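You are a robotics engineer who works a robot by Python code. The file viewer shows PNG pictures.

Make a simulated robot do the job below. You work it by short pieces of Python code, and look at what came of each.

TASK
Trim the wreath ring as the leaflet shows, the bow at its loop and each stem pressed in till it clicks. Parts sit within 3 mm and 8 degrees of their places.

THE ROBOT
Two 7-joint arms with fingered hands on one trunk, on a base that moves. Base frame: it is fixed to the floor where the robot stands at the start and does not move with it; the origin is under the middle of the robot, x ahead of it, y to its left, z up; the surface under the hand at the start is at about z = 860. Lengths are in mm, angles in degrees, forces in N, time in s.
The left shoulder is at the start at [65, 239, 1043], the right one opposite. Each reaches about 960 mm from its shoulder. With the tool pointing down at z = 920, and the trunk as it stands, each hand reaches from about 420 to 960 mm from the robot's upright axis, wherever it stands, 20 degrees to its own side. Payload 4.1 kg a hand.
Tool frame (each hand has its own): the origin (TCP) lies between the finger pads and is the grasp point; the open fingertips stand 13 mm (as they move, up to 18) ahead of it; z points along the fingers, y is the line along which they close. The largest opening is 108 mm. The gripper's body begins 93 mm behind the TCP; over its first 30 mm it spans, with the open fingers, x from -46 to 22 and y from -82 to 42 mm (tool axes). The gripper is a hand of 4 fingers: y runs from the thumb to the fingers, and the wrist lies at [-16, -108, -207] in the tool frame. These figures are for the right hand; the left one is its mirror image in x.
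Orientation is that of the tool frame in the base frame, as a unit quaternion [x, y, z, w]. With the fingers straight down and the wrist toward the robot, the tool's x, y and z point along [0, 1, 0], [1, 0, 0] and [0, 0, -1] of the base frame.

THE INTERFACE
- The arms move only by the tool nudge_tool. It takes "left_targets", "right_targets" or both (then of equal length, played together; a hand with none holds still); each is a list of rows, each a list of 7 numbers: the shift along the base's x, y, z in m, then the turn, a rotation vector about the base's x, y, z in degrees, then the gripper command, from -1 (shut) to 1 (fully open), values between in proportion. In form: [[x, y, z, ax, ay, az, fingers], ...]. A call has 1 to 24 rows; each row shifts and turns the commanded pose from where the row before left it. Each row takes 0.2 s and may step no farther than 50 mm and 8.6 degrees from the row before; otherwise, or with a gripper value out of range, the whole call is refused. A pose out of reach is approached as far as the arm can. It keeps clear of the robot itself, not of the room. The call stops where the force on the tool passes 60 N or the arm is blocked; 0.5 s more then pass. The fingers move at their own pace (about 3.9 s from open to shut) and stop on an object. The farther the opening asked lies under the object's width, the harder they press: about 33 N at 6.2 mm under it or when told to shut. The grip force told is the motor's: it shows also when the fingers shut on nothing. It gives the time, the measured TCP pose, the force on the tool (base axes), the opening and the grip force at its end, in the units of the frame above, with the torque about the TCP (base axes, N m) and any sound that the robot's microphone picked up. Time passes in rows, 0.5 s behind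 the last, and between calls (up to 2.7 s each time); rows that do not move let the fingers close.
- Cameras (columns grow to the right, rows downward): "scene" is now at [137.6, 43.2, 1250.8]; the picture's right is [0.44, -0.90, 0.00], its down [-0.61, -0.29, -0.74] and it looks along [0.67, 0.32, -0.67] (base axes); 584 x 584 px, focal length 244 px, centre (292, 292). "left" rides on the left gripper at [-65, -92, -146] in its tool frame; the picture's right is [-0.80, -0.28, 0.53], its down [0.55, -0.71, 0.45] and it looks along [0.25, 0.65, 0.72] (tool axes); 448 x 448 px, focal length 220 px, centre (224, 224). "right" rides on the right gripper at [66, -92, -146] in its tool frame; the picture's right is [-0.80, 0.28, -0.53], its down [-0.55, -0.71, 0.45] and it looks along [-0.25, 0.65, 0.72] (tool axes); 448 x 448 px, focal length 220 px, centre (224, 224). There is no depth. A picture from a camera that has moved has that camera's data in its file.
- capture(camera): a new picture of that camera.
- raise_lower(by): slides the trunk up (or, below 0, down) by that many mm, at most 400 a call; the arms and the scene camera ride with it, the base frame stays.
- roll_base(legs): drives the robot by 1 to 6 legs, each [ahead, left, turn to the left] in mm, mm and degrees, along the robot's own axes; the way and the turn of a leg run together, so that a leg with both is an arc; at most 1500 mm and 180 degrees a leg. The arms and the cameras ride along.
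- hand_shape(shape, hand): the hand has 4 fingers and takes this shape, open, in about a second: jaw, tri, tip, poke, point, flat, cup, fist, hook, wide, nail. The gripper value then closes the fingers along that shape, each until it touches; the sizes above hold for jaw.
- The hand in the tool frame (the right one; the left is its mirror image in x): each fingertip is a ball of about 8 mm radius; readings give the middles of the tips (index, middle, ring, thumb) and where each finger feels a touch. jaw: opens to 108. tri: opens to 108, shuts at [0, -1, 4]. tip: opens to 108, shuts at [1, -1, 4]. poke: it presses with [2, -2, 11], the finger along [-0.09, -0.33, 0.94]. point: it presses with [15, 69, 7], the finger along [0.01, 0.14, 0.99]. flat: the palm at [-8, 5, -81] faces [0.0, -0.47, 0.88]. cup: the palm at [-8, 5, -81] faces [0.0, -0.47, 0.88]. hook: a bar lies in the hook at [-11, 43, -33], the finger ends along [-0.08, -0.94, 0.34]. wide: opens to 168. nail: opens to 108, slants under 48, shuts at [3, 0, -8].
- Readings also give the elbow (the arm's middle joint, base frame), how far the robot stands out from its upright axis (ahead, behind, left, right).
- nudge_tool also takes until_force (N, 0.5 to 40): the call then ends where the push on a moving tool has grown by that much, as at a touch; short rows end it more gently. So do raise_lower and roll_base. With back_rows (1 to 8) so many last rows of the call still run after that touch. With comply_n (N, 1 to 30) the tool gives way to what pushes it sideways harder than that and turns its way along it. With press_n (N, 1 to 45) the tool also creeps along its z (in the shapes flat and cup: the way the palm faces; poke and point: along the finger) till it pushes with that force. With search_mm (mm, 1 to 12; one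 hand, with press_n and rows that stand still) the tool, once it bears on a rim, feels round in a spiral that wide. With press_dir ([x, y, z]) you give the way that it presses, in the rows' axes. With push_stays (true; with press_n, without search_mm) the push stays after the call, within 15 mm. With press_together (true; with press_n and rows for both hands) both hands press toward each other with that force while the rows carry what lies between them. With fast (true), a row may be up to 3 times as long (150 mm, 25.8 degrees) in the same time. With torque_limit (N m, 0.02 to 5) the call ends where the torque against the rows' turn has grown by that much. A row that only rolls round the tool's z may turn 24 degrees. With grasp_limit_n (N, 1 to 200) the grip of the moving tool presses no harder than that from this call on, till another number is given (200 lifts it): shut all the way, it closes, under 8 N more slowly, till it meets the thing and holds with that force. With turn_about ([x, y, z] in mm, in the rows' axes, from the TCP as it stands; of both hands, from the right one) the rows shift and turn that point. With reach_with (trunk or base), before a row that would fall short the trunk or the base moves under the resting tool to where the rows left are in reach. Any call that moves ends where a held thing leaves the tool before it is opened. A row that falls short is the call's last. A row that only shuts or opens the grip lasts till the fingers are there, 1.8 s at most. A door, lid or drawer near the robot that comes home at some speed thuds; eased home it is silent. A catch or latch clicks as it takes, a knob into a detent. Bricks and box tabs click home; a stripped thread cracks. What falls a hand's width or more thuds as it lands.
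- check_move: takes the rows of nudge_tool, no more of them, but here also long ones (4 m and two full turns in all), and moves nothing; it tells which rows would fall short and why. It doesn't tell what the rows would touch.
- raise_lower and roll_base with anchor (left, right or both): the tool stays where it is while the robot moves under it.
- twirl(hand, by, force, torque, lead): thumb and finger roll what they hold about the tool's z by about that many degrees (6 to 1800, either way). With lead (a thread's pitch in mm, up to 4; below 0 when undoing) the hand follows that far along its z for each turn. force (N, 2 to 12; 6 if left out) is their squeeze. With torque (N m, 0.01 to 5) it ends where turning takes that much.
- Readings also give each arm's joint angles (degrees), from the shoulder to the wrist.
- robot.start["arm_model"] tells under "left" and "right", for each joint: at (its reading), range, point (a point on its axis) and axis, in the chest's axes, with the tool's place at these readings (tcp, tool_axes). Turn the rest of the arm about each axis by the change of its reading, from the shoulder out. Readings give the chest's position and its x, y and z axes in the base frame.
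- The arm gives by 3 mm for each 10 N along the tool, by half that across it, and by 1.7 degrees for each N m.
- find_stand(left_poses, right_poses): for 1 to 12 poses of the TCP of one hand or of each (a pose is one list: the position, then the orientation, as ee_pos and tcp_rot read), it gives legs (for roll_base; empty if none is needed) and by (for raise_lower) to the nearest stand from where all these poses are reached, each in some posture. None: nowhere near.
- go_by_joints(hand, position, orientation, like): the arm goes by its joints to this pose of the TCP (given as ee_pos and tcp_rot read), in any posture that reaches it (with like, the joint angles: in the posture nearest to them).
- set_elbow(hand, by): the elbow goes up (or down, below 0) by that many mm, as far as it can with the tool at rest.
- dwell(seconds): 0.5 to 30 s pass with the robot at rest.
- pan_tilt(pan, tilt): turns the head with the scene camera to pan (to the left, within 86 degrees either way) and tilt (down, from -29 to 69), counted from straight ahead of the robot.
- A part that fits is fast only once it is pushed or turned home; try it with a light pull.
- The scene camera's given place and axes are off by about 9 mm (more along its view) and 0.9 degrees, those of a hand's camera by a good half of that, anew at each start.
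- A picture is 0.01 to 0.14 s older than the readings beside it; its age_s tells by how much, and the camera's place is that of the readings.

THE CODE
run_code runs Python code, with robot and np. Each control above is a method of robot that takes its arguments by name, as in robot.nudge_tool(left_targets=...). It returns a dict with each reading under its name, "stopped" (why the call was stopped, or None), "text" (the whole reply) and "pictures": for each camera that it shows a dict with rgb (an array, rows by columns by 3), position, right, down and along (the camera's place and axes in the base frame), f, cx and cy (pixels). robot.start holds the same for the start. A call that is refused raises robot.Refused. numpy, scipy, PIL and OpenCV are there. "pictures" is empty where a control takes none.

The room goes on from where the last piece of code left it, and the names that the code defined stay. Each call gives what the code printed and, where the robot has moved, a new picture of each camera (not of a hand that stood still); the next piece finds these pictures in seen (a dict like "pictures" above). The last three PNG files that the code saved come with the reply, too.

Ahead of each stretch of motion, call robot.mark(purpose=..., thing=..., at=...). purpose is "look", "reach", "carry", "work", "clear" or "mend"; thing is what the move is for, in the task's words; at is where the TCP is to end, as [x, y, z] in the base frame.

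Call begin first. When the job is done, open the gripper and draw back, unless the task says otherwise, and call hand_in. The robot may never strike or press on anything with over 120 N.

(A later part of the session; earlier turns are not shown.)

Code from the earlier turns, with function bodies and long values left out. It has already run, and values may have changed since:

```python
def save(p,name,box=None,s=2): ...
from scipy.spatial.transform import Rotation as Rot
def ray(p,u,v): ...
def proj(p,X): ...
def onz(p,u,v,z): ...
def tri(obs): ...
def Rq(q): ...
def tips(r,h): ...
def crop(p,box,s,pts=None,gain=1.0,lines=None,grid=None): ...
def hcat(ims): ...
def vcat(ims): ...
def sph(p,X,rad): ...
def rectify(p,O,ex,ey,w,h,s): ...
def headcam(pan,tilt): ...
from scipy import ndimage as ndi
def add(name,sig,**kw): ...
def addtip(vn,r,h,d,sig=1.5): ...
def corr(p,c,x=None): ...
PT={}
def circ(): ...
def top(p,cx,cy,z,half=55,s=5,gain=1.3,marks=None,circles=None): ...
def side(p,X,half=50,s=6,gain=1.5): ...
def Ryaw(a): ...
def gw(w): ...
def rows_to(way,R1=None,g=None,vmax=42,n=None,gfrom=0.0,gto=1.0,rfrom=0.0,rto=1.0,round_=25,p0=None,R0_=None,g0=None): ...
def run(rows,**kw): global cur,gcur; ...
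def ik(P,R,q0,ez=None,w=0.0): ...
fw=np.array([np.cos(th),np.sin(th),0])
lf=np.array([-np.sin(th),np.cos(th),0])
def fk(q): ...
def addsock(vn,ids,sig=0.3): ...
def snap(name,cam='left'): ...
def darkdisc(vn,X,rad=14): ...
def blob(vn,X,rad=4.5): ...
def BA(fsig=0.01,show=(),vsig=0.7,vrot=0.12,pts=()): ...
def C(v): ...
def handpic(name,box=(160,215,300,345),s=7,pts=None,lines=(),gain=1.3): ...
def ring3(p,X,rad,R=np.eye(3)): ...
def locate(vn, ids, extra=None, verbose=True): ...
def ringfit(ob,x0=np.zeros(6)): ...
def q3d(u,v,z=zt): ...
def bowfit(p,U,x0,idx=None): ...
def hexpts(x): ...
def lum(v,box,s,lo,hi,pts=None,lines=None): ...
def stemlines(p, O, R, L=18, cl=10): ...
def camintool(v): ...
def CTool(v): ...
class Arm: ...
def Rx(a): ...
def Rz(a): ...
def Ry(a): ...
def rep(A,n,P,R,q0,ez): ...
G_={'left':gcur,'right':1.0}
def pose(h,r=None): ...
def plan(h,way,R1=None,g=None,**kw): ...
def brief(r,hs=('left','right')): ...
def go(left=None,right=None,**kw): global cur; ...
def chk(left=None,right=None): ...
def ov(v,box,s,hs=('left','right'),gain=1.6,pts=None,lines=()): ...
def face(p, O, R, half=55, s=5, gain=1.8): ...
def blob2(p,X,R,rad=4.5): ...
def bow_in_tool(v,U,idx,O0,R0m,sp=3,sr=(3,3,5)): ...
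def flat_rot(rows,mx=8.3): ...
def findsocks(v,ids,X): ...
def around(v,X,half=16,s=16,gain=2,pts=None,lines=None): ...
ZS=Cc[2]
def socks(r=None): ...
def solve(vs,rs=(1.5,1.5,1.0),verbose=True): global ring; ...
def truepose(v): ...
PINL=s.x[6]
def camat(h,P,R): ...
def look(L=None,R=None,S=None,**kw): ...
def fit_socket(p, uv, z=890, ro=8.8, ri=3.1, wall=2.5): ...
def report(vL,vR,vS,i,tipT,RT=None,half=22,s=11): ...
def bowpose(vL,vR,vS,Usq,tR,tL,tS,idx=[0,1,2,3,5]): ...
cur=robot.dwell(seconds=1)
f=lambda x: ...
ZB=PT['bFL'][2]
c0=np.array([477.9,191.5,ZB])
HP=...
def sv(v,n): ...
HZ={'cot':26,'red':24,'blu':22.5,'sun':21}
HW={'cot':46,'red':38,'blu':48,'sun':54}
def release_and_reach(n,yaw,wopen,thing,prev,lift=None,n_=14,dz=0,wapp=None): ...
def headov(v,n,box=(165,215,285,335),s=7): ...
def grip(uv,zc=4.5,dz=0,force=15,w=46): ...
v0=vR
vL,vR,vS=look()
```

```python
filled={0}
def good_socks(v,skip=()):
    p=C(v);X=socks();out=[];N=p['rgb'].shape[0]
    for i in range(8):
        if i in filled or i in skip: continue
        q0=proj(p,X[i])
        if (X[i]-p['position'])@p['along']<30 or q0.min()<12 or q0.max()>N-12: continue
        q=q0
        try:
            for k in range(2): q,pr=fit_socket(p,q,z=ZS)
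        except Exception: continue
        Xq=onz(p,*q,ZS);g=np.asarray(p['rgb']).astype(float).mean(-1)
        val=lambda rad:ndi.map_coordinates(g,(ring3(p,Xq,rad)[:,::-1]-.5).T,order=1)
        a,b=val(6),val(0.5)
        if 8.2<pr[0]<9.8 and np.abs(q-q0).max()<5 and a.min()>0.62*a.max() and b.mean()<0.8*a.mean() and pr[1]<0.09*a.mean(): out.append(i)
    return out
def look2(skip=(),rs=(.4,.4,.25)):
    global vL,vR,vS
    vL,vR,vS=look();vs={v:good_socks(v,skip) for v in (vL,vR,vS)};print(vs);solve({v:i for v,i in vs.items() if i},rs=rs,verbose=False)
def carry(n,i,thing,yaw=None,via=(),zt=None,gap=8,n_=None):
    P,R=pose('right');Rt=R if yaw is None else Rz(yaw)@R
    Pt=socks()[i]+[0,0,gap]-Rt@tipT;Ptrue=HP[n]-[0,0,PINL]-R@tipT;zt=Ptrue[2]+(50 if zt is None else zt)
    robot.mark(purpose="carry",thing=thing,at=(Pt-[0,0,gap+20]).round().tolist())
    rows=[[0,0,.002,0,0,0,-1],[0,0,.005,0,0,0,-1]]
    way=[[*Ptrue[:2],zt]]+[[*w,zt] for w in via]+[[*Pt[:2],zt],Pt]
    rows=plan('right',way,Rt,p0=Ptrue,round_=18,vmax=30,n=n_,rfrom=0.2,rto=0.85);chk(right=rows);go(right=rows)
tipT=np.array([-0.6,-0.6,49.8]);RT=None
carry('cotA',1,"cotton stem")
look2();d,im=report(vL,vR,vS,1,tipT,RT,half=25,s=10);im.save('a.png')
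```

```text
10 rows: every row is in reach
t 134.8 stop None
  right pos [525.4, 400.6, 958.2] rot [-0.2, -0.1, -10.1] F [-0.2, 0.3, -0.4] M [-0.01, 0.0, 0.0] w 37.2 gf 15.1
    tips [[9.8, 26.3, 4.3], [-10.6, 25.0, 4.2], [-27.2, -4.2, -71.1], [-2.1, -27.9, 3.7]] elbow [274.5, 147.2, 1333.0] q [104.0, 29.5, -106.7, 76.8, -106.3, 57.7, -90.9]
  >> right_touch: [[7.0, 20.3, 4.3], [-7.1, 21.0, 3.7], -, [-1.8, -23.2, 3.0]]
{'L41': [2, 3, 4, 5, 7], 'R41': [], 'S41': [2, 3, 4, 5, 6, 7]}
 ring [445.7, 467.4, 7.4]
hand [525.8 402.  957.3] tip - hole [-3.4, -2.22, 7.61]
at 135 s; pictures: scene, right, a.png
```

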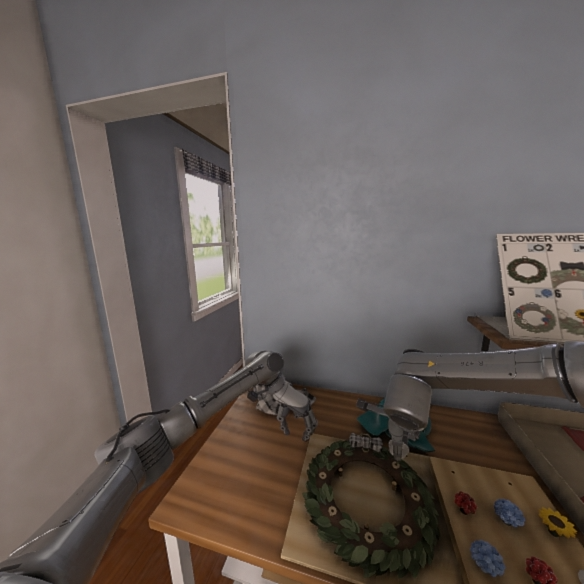

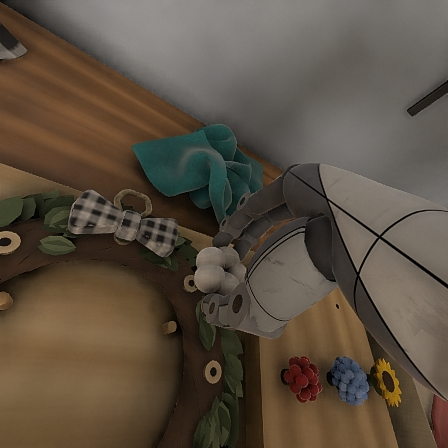

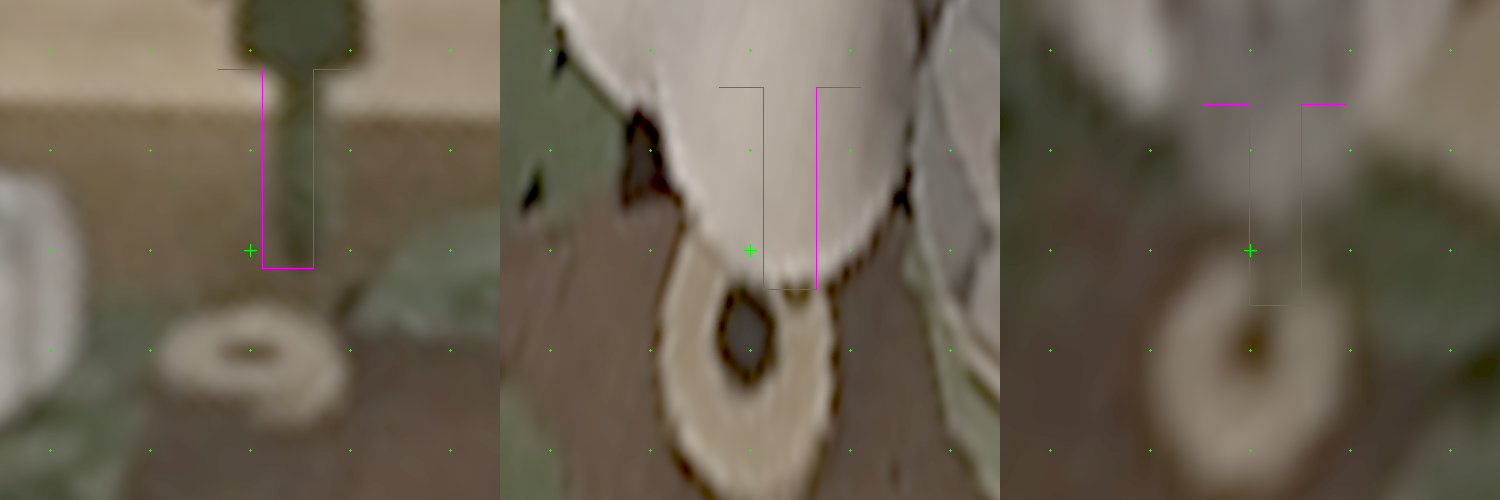

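```python
def good_socks(v,skip=(),dbg=False):
    p=C(v);X=socks();out=[];N=p['rgb'].shape[0]
    for i in range(8):
        if i in filled or i in skip: continue
        q0=proj(p,X[i])
        if (X[i]-p['position'])@p['along']<30 or q0.min()<6 or q0.max()>N-6: continue
        q=q0
        try:
            for k in range(2): q,pr=fit_socket(p,q,z=ZS)
        except Exception: continue
        Xq=onz(p,*q,ZS);g=np.asarray(p['rgb']).astype(float).mean(-1)
        val=lambda rad:ndi.map_coordinates(g,(ring3(p,Xq,rad)[:,::-1]-.5).T,order=1,mode='nearest')
        a,b=val(6),val(0.5)
        if dbg: print(v,i,pr,q-q0,a.min(),a.max(),b.mean())
        if 8.2<pr[0]<9.8 and np.abs(q-q0).max()<7 and a.min()>0.62*a.max() and b.mean()<0.8*a.mean() and pr[1]<(0.16 if v[0]=='R' else 0.09)*a.mean(): out.append(i)
    return out
print(good_socks(vR,dbg=True));solve({vR:good_socks(vR)},rs=(.01,.01,.01))
def tipfix(i,lat,h=None,sp=1.2):
    global tipT
    PR,RR=truepose(vR);X=socks()[i];d0=PR+RR@tipT-X;A=[[1/sp,0],[0,1/sp]];b=[d0[0]/sp,d0[1]/sp]
    for v,l,sg in zip((vL,vR,vS),lat,(.3,.4,.7)):
        if l is None: continue
        d=X-C(v)['position'];d[2]=0;d/=np.linalg.norm(d);A.append([d[1]/sg,-d[0]/sg]);b.append(l/sg)
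    d=np.r_[np.linalg.lstsq(np.array(A),np.array(b),rcond=None)[0],d0[2] if h is None else h];tipT=RR.T@(X+d-PR);print('offset',d,'tipT',tipT);return d
def tomouth(i,d,thing,h=2.0,k=1.0):
    robot.mark(purpose="work",thing=thing,at=(socks()[i]+[0,0,tipT[2]-20]).round().tolist())
    go(right=[[-k*d[0]*a/1000,-k*d[1]*a/1000,-(d[2]-h)*b/1000,0,0,0,-1] for a,b in ((.4,.25),(.4,.35),(.2,.25),(0,.15))],until_force=3)
    look2();d,im=report(vL,vR,vS,i,tipT,RT,half=25,s=10);im.save('a.png');return d
d=tipfix(1,(5.1,5.2,2.3),8.0)
d=tomouth(1,d,"cotton stem",k=0.9)
```

```text
R41 1 [10.2 28.2] [ 2.  -0.9] 51.75149763892347 113.82131379164642 8.734363770518685
R41 2 [ 8.5 10.4] [ 0.2 -2.1] 80.80885124453363 91.96622415601234 16.112611853346657
[2]
  R41 E [-0.1, 1.1, -0.7, -0.1, -0.0, 0.0] maxres px 0.02
 ring [445.7, 467.4, 7.4]
offset [-4.8 -2.3  8. ] tipT [-0.5 -0.5 49.3]
t 136.1 stop None
  right pos [532.7, 403.5, 954.0] rot [-0.2, -0.1, -10.1] F [0.7, 0.5, -0.4] M [0.0, 0.0, 0.01] w 36.7 gf 14.9
    tips [[9.8, 26.3, 4.3], [-8.8, 24.7, 4.4], [-27.2, -4.2, -71.1], [-2.1, -27.9, 3.7]] elbow [274.9, 151.3, 1328.1] q [103.3, 28.7, -106.7, 74.8, -106.1, 57.2, -91.9]
  >> right_touch: [[7.3, 21.1, 3.9], [-6.7, 21.5, 4.2], -, [-1.5, -23.7, 3.3]]
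{'L42': [3, 5, 7], 'R42': [2], 'S42': [2, 3, 4, 5, 6, 7]}
 ring [445.9, 467.45, 7.39]
hand [531.1 404.2 952.7] tip - hole [1.79, 0.08, 3.47]
at 136 s; pictures: scene, right, a.png
```

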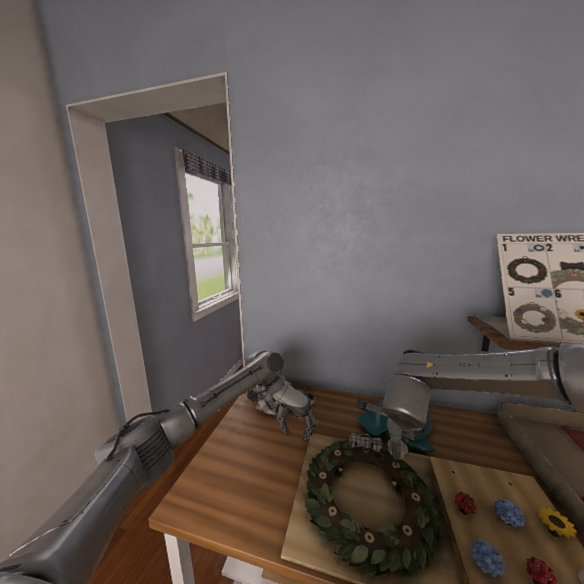

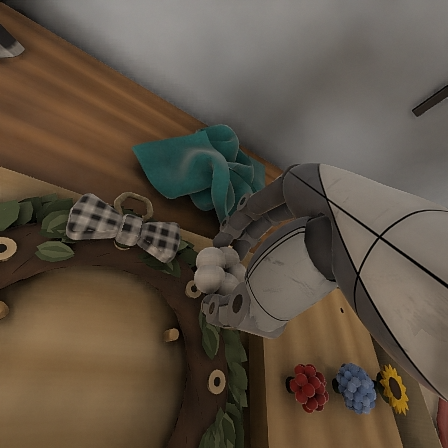

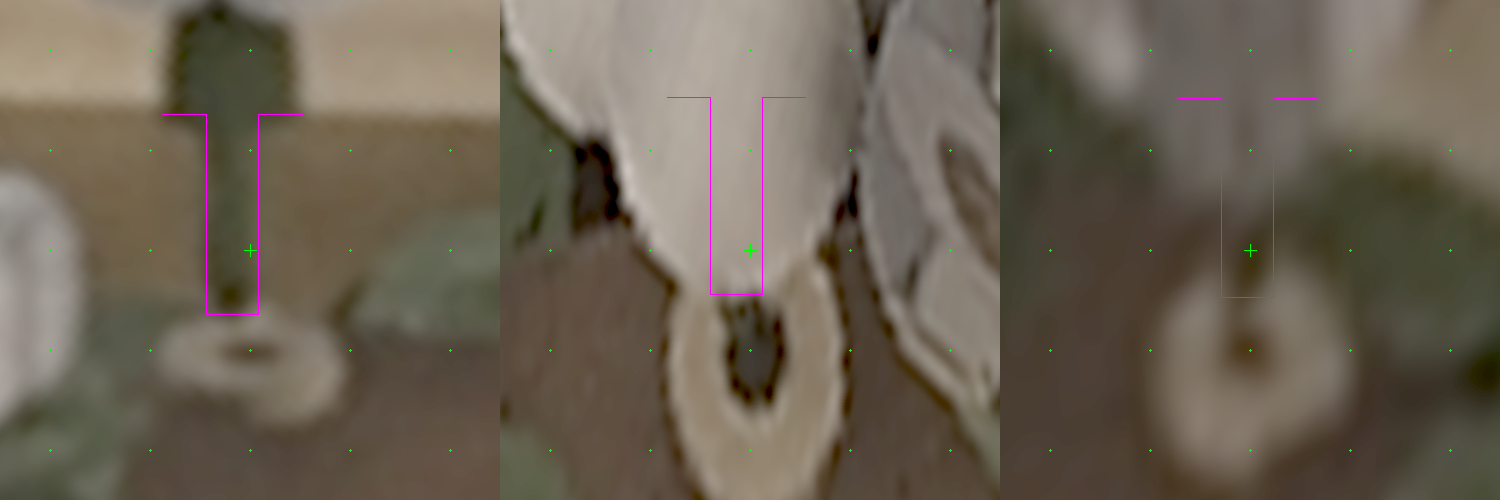

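```python
def press(i,c,h,F=10):
    n=int(np.ceil((h+7-2)/1.5))
    r=go(right=[[c[0]/2000,c[1]/2000,-.001,0,0,0,-1]]*2+[[0,0,-.0015,0,0,0,-1]]*n,until_force=3)
    ok=False
    if r['stopped'] is None:
        rem=h+20.3+4.5-2-1.5*n;m=int(round((rem-7)/2))
        r=go(right=[[0,0,-(rem-7)/m/1000,0,0,0,-1]]*m+[[0,0,-.001,0,0,0,-1]]*7,until_force=F);ok='snap' in r['text']
    v0=vR;look2(skip=(i,));d,im=report(vL,vR,vS,i,tipT,RT,half=25,s=10)
    vcat([im,hcat([ov(v,(175,225,265,325),5,hs=(),gain=2) for v in (v0,vR)])]).save('a.png');return ok
ok=press(1,(-0.7,0),3.5)
```

```text
t 137.7 stop stopped in row 6 (right hand): the force on the tool changed by as much as was asked; the commanded pose now lies on the row's line, as far along as the tool got
  right pos [531.5, 403.8, 949.8] rot [-0.2, -0.2, -10.1] F [0.1, -0.5, -0.3] M [0.02, -0.02, 0.01] w 37.4 gf 15.1
    tips [[9.8, 26.3, 4.3], [-8.8, 24.7, 4.4], [-27.2, -4.2, -71.1], [-2.1, -27.9, 3.7]] elbow [275.0, 152.3, 1325.2] q [103.0, 28.5, -106.8, 74.8, -106.5, 57.1, -91.6]
  >> right_touch: [[6.6, 21.1, 3.8], [-7.8, 21.1, 3.7], -, [-1.9, -22.6, 2.7]]
{'L43': [2, 3, 4, 5, 7], 'R43': [2], 'S43': [2, 3, 4, 5, 6, 7]}
 ring [446.14, 467.45, 7.41]
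hand [531.4 403.9 948.7] tip - hole [1.79, -0.23, -0.47]
at 138 s; pictures: scene, right, a.png
```

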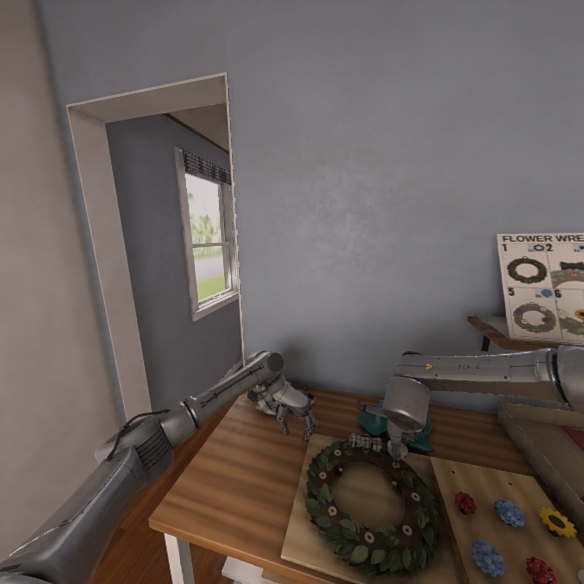

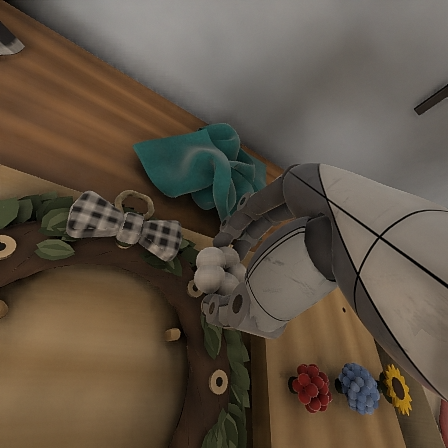

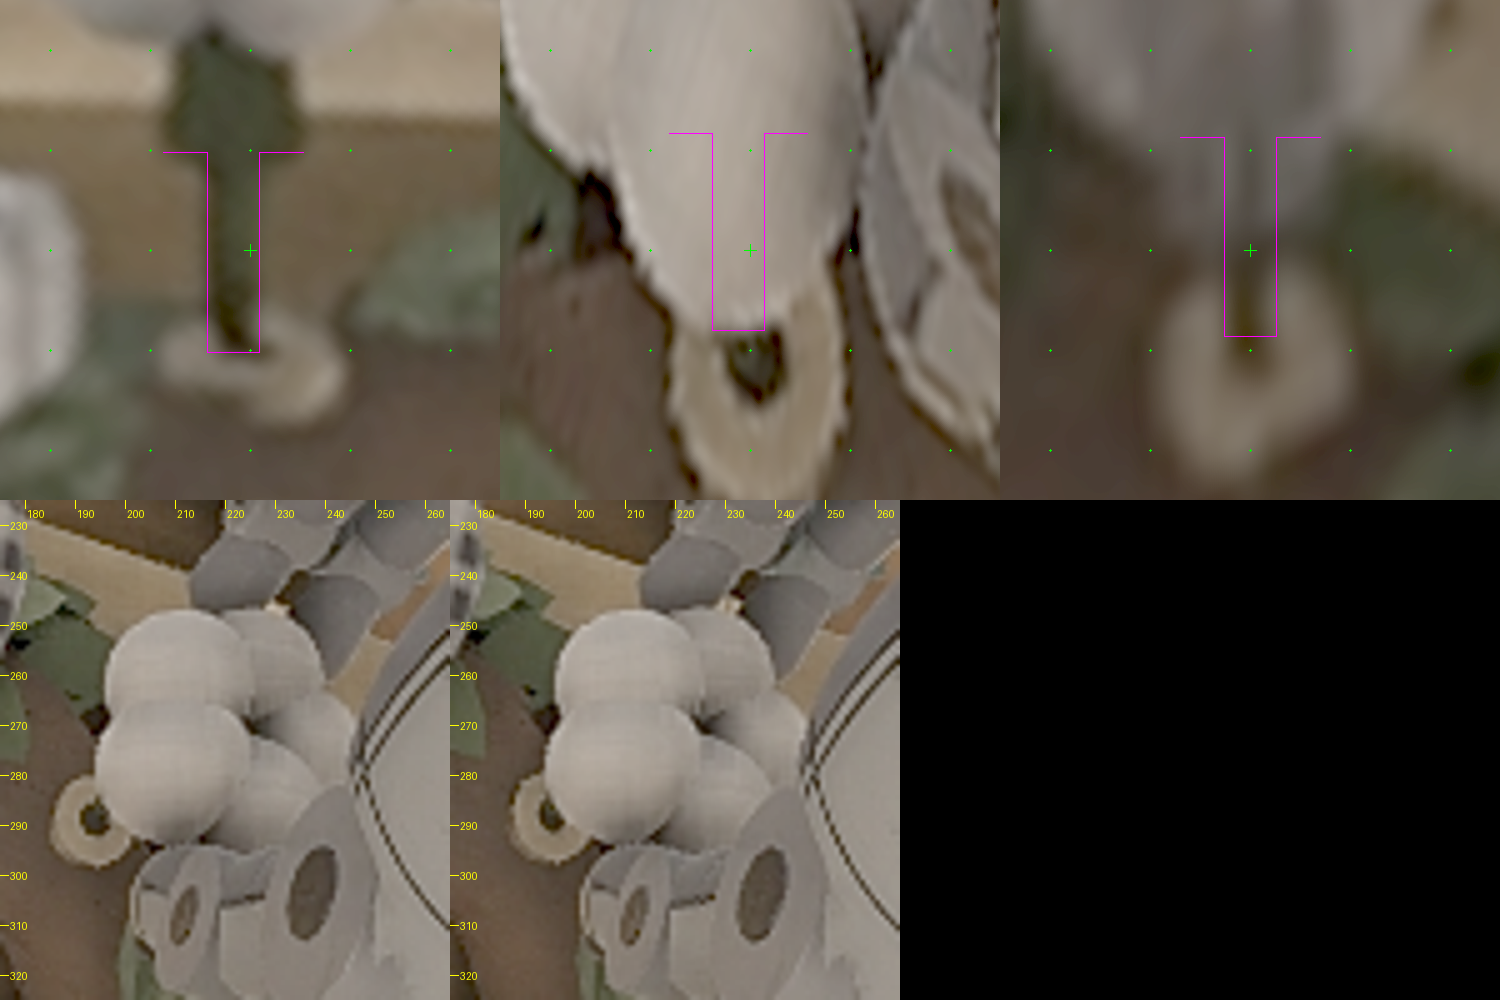

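```python
def nudge(i,c):
    go(right=[[c[0]/1000,c[1]/1000,(c[2] if len(c)>2 else 0)/1000,0,0,0,-1]]);look2(skip=(i,));d,im=report(vL,vR,vS,i,tipT,RT,half=25,s=10);im.save('a.png');return d
d=nudge(1,(-1.0,0))
```

```text
t 138.4 stop None
  right pos [531.0, 403.6, 949.5] rot [-0.2, -0.1, -10.1] F [0.1, 0.2, 1.0] M [0.01, 0.01, 0.04] w 37.6 gf 14.4
    tips [[9.8, 26.3, 4.3], [-8.8, 24.7, 4.4], [-27.2, -4.2, -71.1], [-2.1, -27.9, 3.7]] elbow [275.0, 152.3, 1325.2] q [103.0, 28.4, -106.8, 74.9, -106.5, 57.1, -91.4]
  >> right_touch: [[6.5, 21.7, 3.7], [-7.1, 20.8, 3.5], -, [-1.5, -22.7, 2.7]]
{'L44': [3, 4, 5, 7], 'R44': [2], 'S44': [2, 3, 4, 5, 6, 7]}
 ring [446.37, 467.45, 7.4]
hand [530.8 404.3 948.1] tip - hole [0.94, 0.11, -1.04]
at 138 s; pictures: scene, a.png
```

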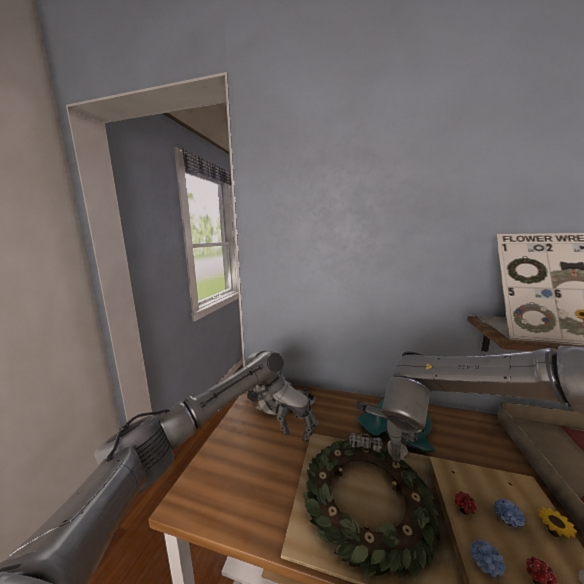

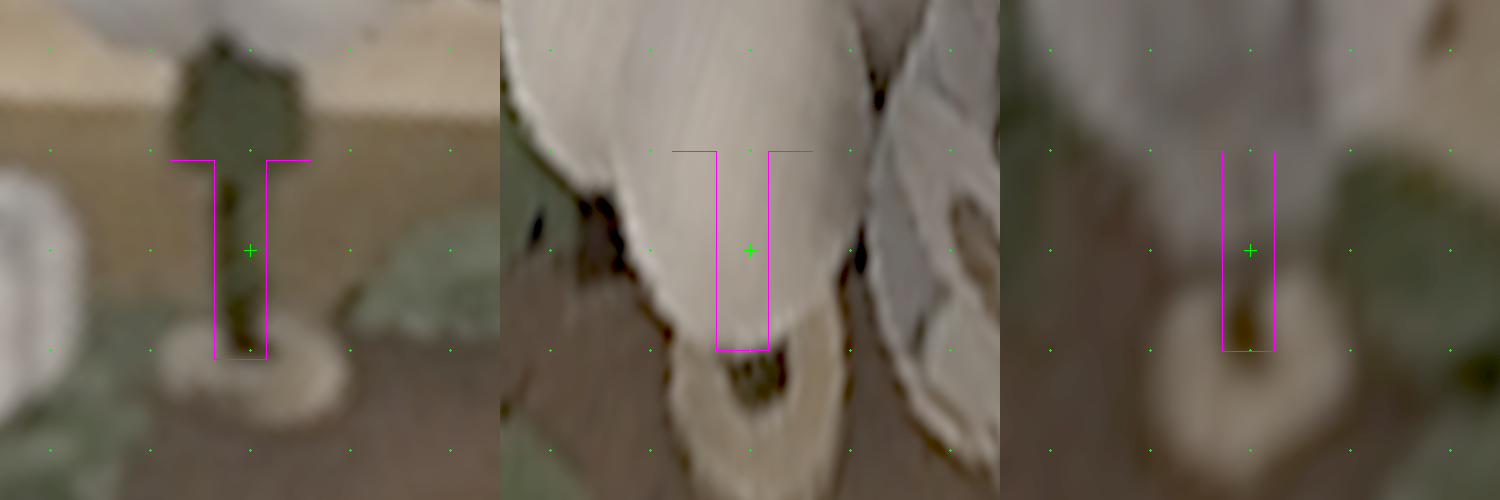

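```python
ok=press(1,(-0.7,-0.1),-1.0)
```

```text
t 139.9 stop None
  right pos [530.0, 403.1, 943.8] rot [-0.2, -0.2, -10.1] F [0.8, -0.1, -0.5] M [-0.05, 0.0, -0.01] w 37.6 gf 15.4
    tips [[9.8, 26.3, 4.3], [-8.8, 24.7, 4.4], [-27.2, -4.2, -71.1], [-2.1, -27.9, 3.7]] elbow [279.5, 153.4, 1323.5] q [102.7, 28.3, -107.0, 75.1, -107.1, 56.9, -90.7]
  >> right_touch: [[6.6, 21.2, 4.5], [-7.1, 19.4, 3.7], -, [-1.4, -22.9, 3.1]]
t 142.8 stop None
  right pos [530.3, 402.4, 928.3] rot [-0.2, -0.3, -10.3] F [0.9, -1.8, 8.0] M [-0.01, 0.01, -0.01] w 38.0 gf 15.2
    tips [[9.8, 26.3, 4.3], [-8.8, 24.7, 4.4], [-27.2, -4.2, -71.1], [-2.1, -27.9, 3.7]] elbow [278.1, 158.2, 1310.5] q [101.4, 27.4, -107.5, 74.4, -108.5, 56.2, -89.7]
  >> right_touch: [[7.9, 20.2, 4.1], [-6.6, 21.2, 3.7], -, [-2.2, -21.8, 2.9]]
  >> heard: snap
{'L45': [2, 3, 4, 5, 7], 'R45': [2], 'S45': [2, 3, 4, 5, 6, 7]}
 ring [446.38, 467.49, 7.38]
hand [529.7 404.1 928.8] tip - hole [0.08, 0.02, -20.42]
at 143 s; pictures: scene, right, a.png
```

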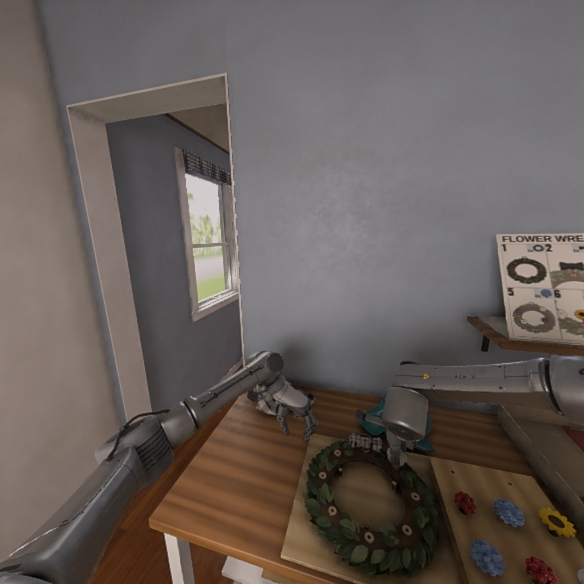

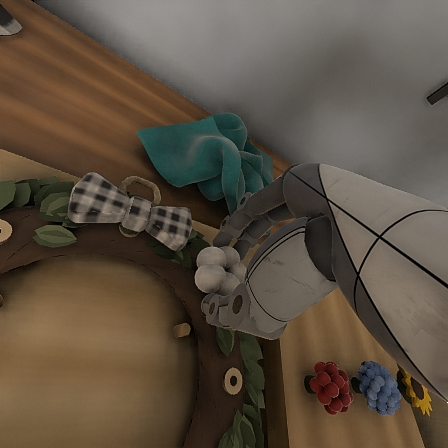

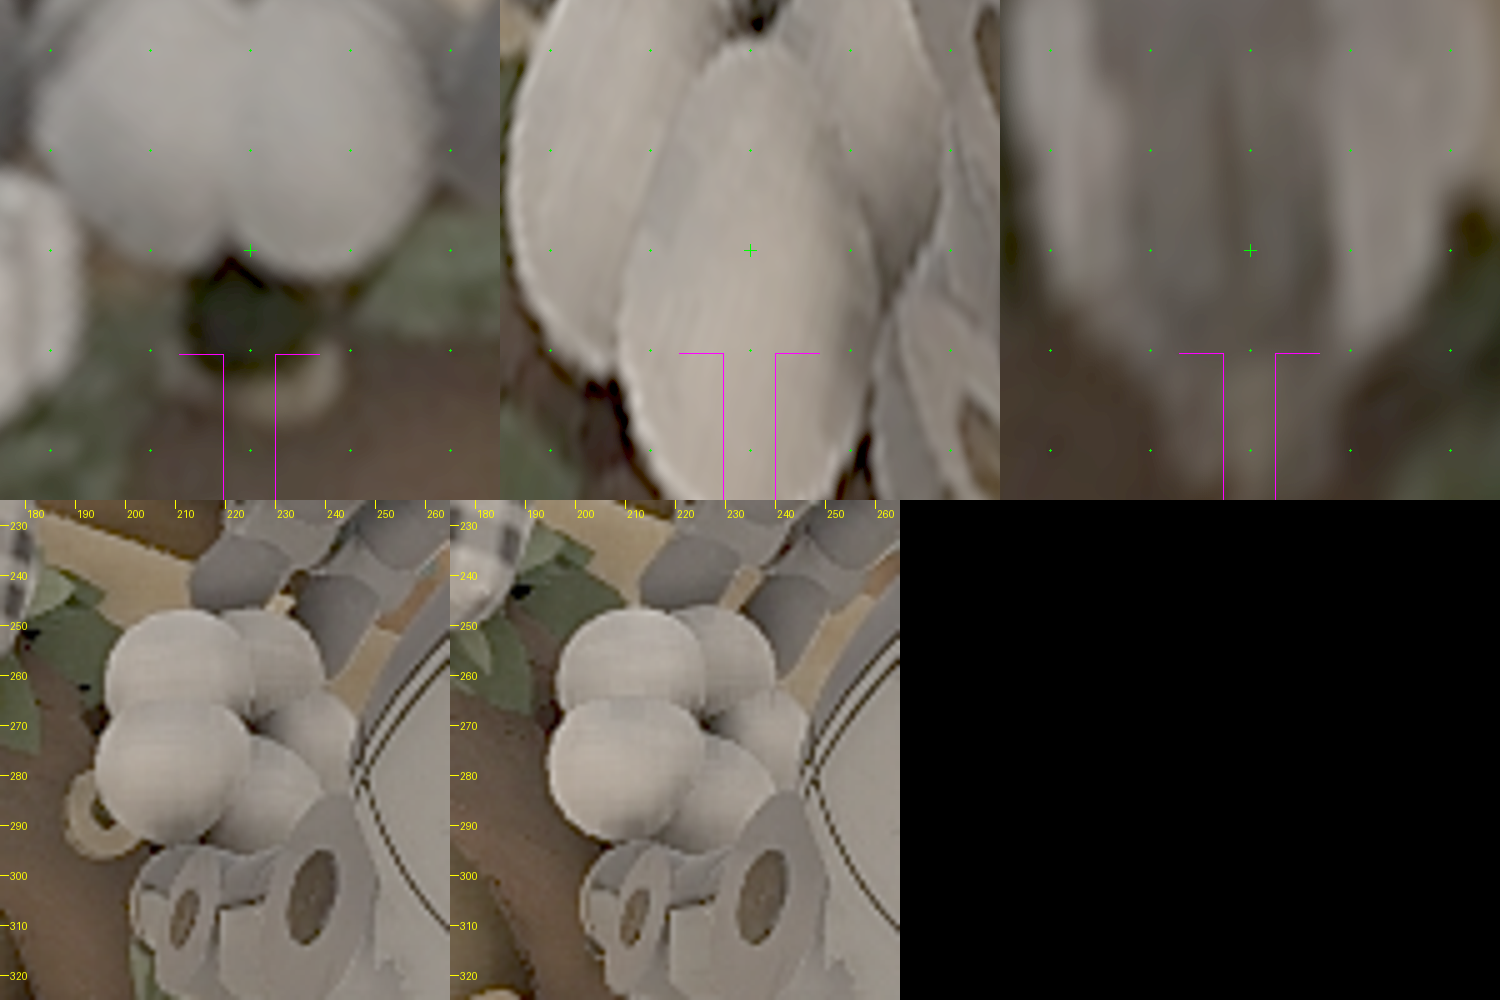

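```python
def tug(i):
    u=(max(cur['right_force'][2],0)*0.33+1.9)/2000
    r=go(right=[[0,0,u,0,0,0,-1]]*2+[[0,0,0,0,0,0,-1]]*3);f=r['right_mean force'][2];print('pull',f)
    if f<-0.9: filled.add(i)
    return f<-0.9
def okmove(rows):
    t=robot.check_move(right_targets=rows)['text'].split('\n')[0];print(len(rows),t[:400]);return t.startswith('every row')
def release_and_reach(n,yaw,wopen,thing,prev,lift=None,n_=14,dz=0,wapp=None):
    PR,RR=truepose(vR);PR=PR+[0,0,1]
    robot.mark(purpose="clear",thing=prev,at=(PR+[0,0,40]).round().tolist())
    go(right=[[0,0,-.001,0,0,0,-1],[0,0,0,0,0,0,gw(wopen)]])
    PR=PR-[0,0,1];Rg=Ryaw(yaw);Pg=HP[n]+[0,0,HZ[n[:3]]+3.5+dz]-Rg@[-0.8,0,0];zt=972 if lift is None else lift
    robot.mark(purpose="reach",thing=thing,at=(Pg-[0,0,dz]).round().tolist())
    rows=plan('right',[[*PR[:2],zt],[*Pg[:2],zt],Pg],Rg,gw(HW[n[:3]]+16 if wapp is None else wapp),p0=PR,R0_=RR,round_=18,n=n_,rfrom=0.15,rto=0.8,gfrom=0.12,gto=0.5)
    if okmove(rows): go(right=rows)
def pickview(n):
    global vL,vR,vS
    vL,vR,vS=look();hcat([headov(vR,n),side(C(vL),HP[n]+[0,0,35],60,6,gain=2)]).save('a.png')
if tug(1):
    release_and_reach('cotB',-10,58,"cotton stem","cotton stem",n_=17);pickview('cotB')
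```

```text
t 144.3 stop None
  right pos [529.0, 403.1, 929.2] rot [-0.3, -0.2, -10.2] F [0.6, 0.3, -1.8] M [0.0, 0.0, -0.01] w 37.5 gf 14.9
    tips [[9.8, 26.3, 4.3], [-8.8, 24.7, 4.4], [-27.2, -4.2, -71.1], [-2.1, -27.9, 3.7]] elbow [279.1, 157.8, 1315.0] q [101.6, 27.6, -107.4, 74.7, -108.3, 56.3, -89.8]
  >> left_mean force: [-0.04, 0.08, -0.04]
  >> right_mean force: [0.78, -0.47, -1.34]
  >> right_touch: [[6.7, 21.3, 4.3], [-7.0, 21.5, 4.9], -, [-1.7, -22.8, 2.9]]
pull -1.34
t 145.9 stop None
  right pos [530.8, 403.3, 929.5] rot [-0.3, -0.2, -10.2] F [0.1, 0.5, 0.6] M [0.01, 0.01, 0.02] w 57.5 gf 0.1
    tips [[10.5, 36.1, 3.9], [-9.3, 36.8, 3.9], [-27.3, -7.1, -61.4], [-3.4, -38.2, 3.7]] elbow [280.2, 156.5, 1314.0] q [101.5, 27.5, -107.4, 74.4, -108.2, 56.3, -90.0]
17 every row is in reach
t 150.1 stop None
  right pos [392.5, 101.7, 923.8] rot [0.1, 0.4, -10.1] F [0.1, -0.3, -0.6] M [-0.01, 0.02, 0.04] w 60.4 gf 0.0
    tips [[10.0, 37.9, 4.8], [-8.9, 37.3, 4.2], [-26.7, -7.4, -59.8], [-3.4, -38.2, 3.7]] elbow [138.6, -104.1, 1356.9] q [100.5, 73.0, -117.6, 115.1, -128.0, 47.8, -87.2]
at 150 s; pictures: scene, right, a.png
```

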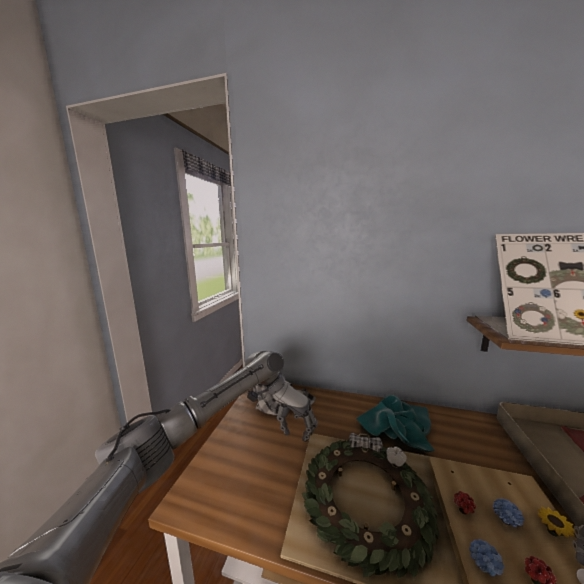

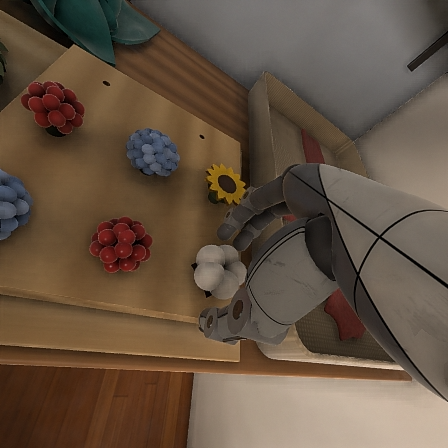

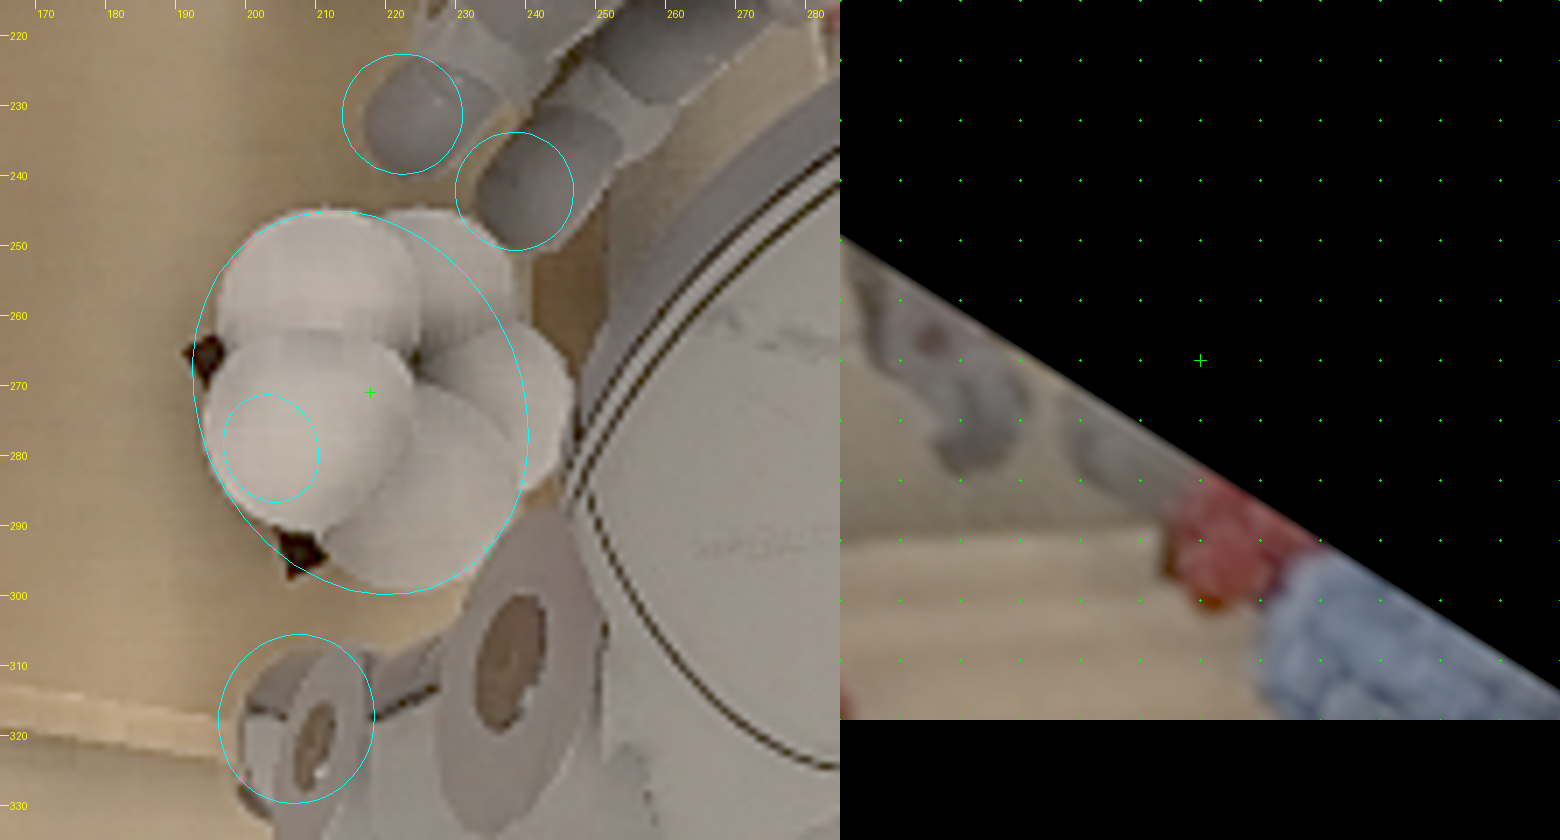

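```python
grip((220.7,271.3))
v0=vR;vL,vR,vS=look();v1=vR
def held(): return cur['right_grip_force']>10 and sum(t is not None and not isinstance(t,str) for t in cur.get('right_touch',[]))>=3
print(cur.get('right_touch'))
if held():
    tipT=np.array([-0.6,0.0,49.5]);carry('cotB',5,"cotton stem",zt=74,yaw=10,n_=19)
    look2(skip=(5,));d,im=report(vL,vR,vS,5,tipT,RT,half=25,s=10)
    vcat([im,hcat([ov(v,(175,225,265,325),5,hs=(),gain=2) for v in (v0,v1,vR)])]).save('a.png')
```

```text
head in tool [-0.8  0.8  4.5]
t 152.2 stop None
  right pos [392.7, 101.7, 923.8] rot [0.1, 0.4, -10.1] F [1.4, -0.4, 0.2] M [-0.01, -0.05, -0.03] w 37.9 gf 14.7
    tips [[9.6, 25.8, 4.0], [-9.5, 25.5, 4.5], [-26.6, -6.8, -68.6], [-2.1, -29.2, 3.5]] elbow [140.6, -103.4, 1356.5] q [100.5, 73.0, -117.6, 115.1, -128.1, 47.8, -87.1]
  >> left_mean force: [0.16, -0.05, -0.04]
  >> right_mean force: [0.4, 0.03, 0.08]
  >> right_touch: [[6.6, 21.3, 3.6], [-6.9, 19.8, 3.8], -, [-1.9, -23.5, 1.5]]
[[6.6, 21.3, 3.6], [-6.9, 19.8, 3.8], None, [-1.9, -23.5, 1.5]]
19 rows: every row is in reach
t 157.3 stop None
  right pos [363.8, 532.3, 958.3] rot [0.2, 0.3, 0.2] F [0.2, -0.5, 0.3] M [0.0, 0.02, 0.02] w 36.8 gf 15.4
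    tips [[10.8, 24.9, 5.0], [-9.5, 25.5, 4.5], [-27.2, -5.8, -70.7], [-2.1, -29.2, 3.5]] elbow [264.7, 239.0, 1354.8] q [110.2, 17.8, -101.1, 93.7, -110.8, 66.4, -72.7]
  >> right_touch: [[8.2, 21.1, 4.6], [-7.1, 19.8, 4.5], -, [-2.3, -23.2, 2.3]]
{'L48': [2, 7], 'R48': [3, 6, 7], 'S48': [2, 3, 4]}
 ring [446.34, 467.44, 7.51]
hand [363.2 533.2 958.8] tip - hole [-0.21, 1.43, 9.35]
at 157 s; pictures: scene, right, a.png
```

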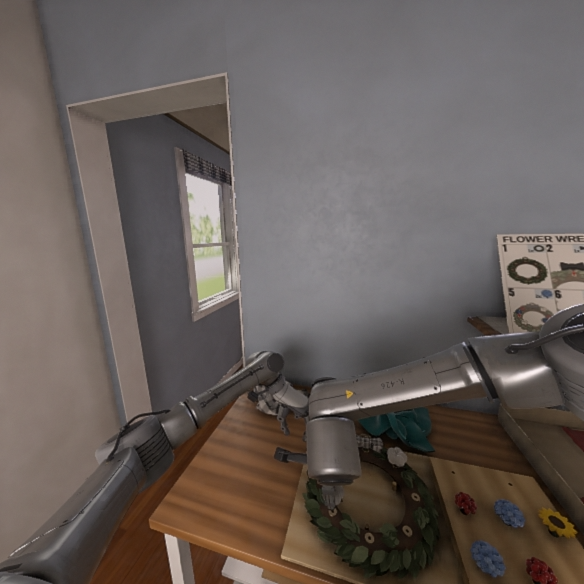

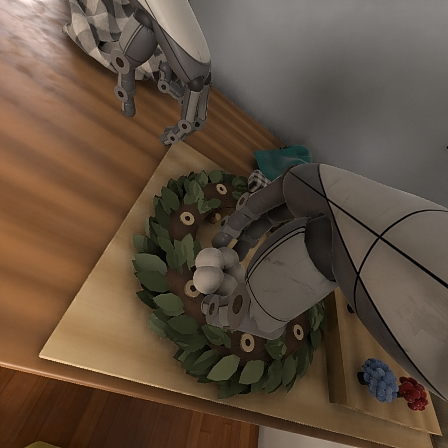

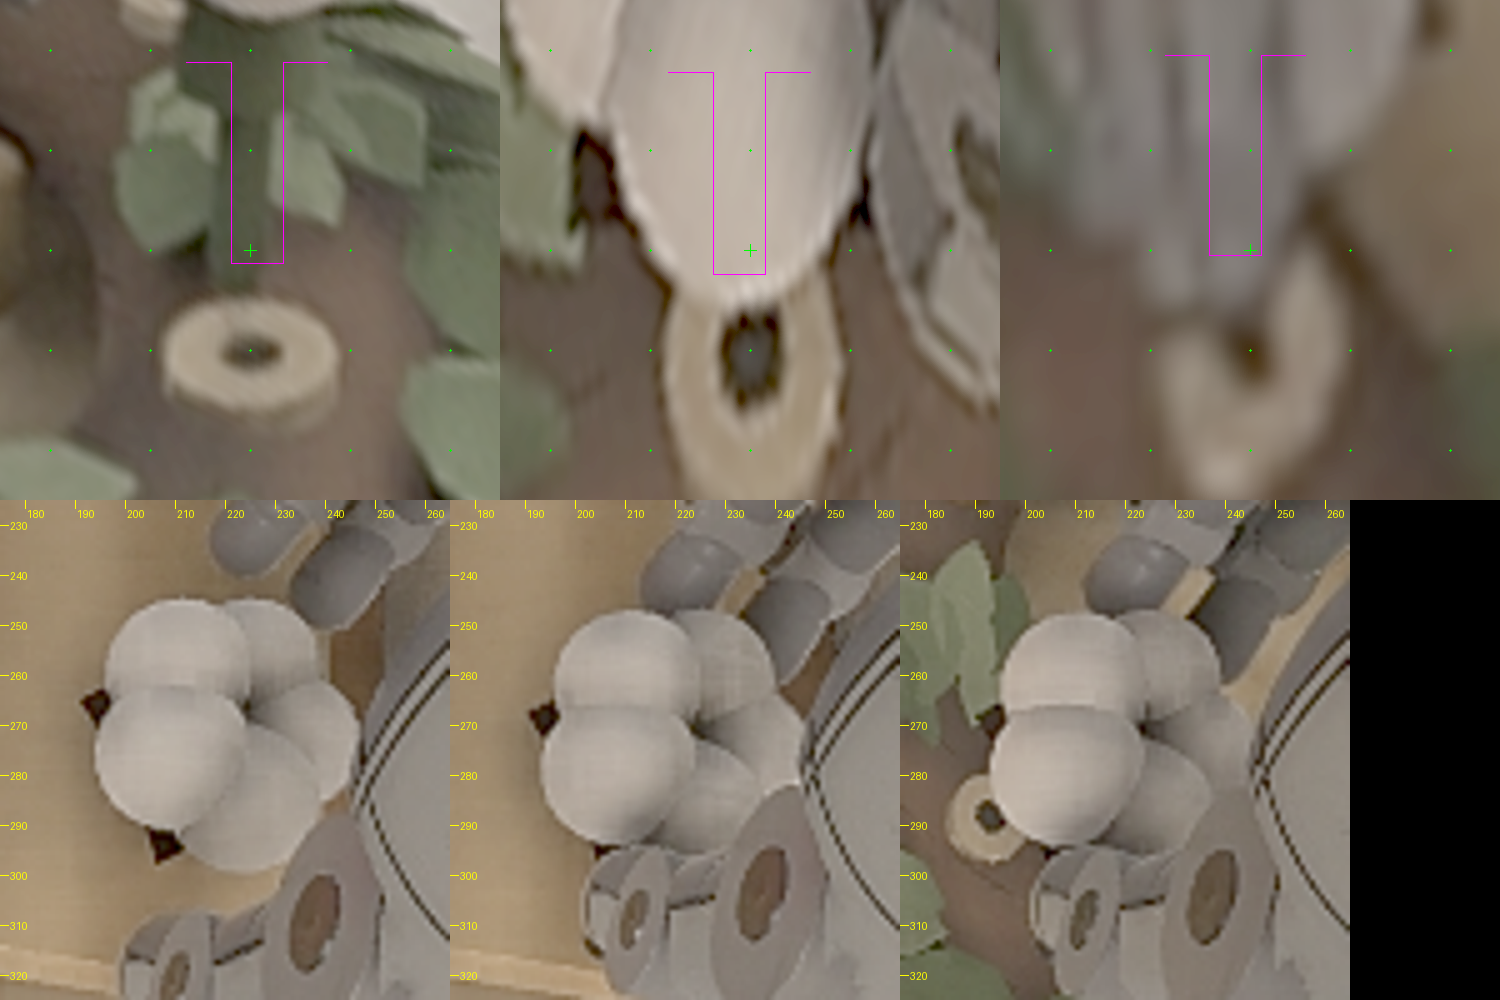

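```python
def tomouth(i,d,thing,h=1.5,k=1.0,rv=(0,0,0)):
    global RT
    robot.mark(purpose="work",thing=thing,at=(socks()[i]+[0,0,tipT[2]-20]).round().tolist())
    PR,RR=truepose(vR);rv=np.array(rv,float);Rd=Rot.from_rotvec(np.radians(rv)).as_matrix();m=-k*np.array([d[0],d[1],0])-(Rd@RR@tipT-RR@tipT)
    go(right=[[m[0]*a/1000,m[1]*a/1000,-(d[2]-h)*b/1000,*(rv*a),-1] for a,b in ((.4,.2),(.4,.3),(.2,.25),(0,.15),(0,.1))],until_force=3)
    look2(skip=(i,));d,im=report(vL,vR,vS,i,tipT,RT,half=25,s=10);X=socks()[i]
    vcat([im,hcat([around(vL,X+[0,0,6],14,17),around(vR,X+[0,0,6],14,17),around(vS,X+[0,0,6],10,24)])]).save('a.png');return d
d=tipfix(5,(-1.5,None,-0.8),8.3)
d=tomouth(5,d,"cotton stem",k=0.8,rv=(0,3,0))
```

```text
offset [1.8 1.  8.3] tipT [-1.   2.1 50.5]
t 158.8 stop None
  right pos [364.6, 530.9, 950.5] rot [0.1, 3.2, 0.2] F [-0.5, -0.8, 1.3] M [0.04, -0.02, 0.01] w 36.8 gf 15.0
    tips [[10.8, 24.9, 5.0], [-9.5, 25.5, 4.5], [-27.2, -5.8, -70.7], [-2.1, -29.2, 3.5]] elbow [272.7, 232.5, 1345.7] q [108.7, 18.3, -100.9, 91.7, -108.3, 65.3, -76.3]
  >> right_touch: [[8.4, 20.8, 5.4], [-6.5, 19.3, 4.5], -, [-2.0, -22.6, 2.2]]
{'L49': [2, 7], 'R49': [3, 6, 7], 'S49': [2, 3, 4]}
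 ring [446.31, 467.39, 7.5]
hand [364.5 531.2 951.7] tip - hole [0.62, -1.08, 1.27]
at 159 s; pictures: scene, right, a.png
```

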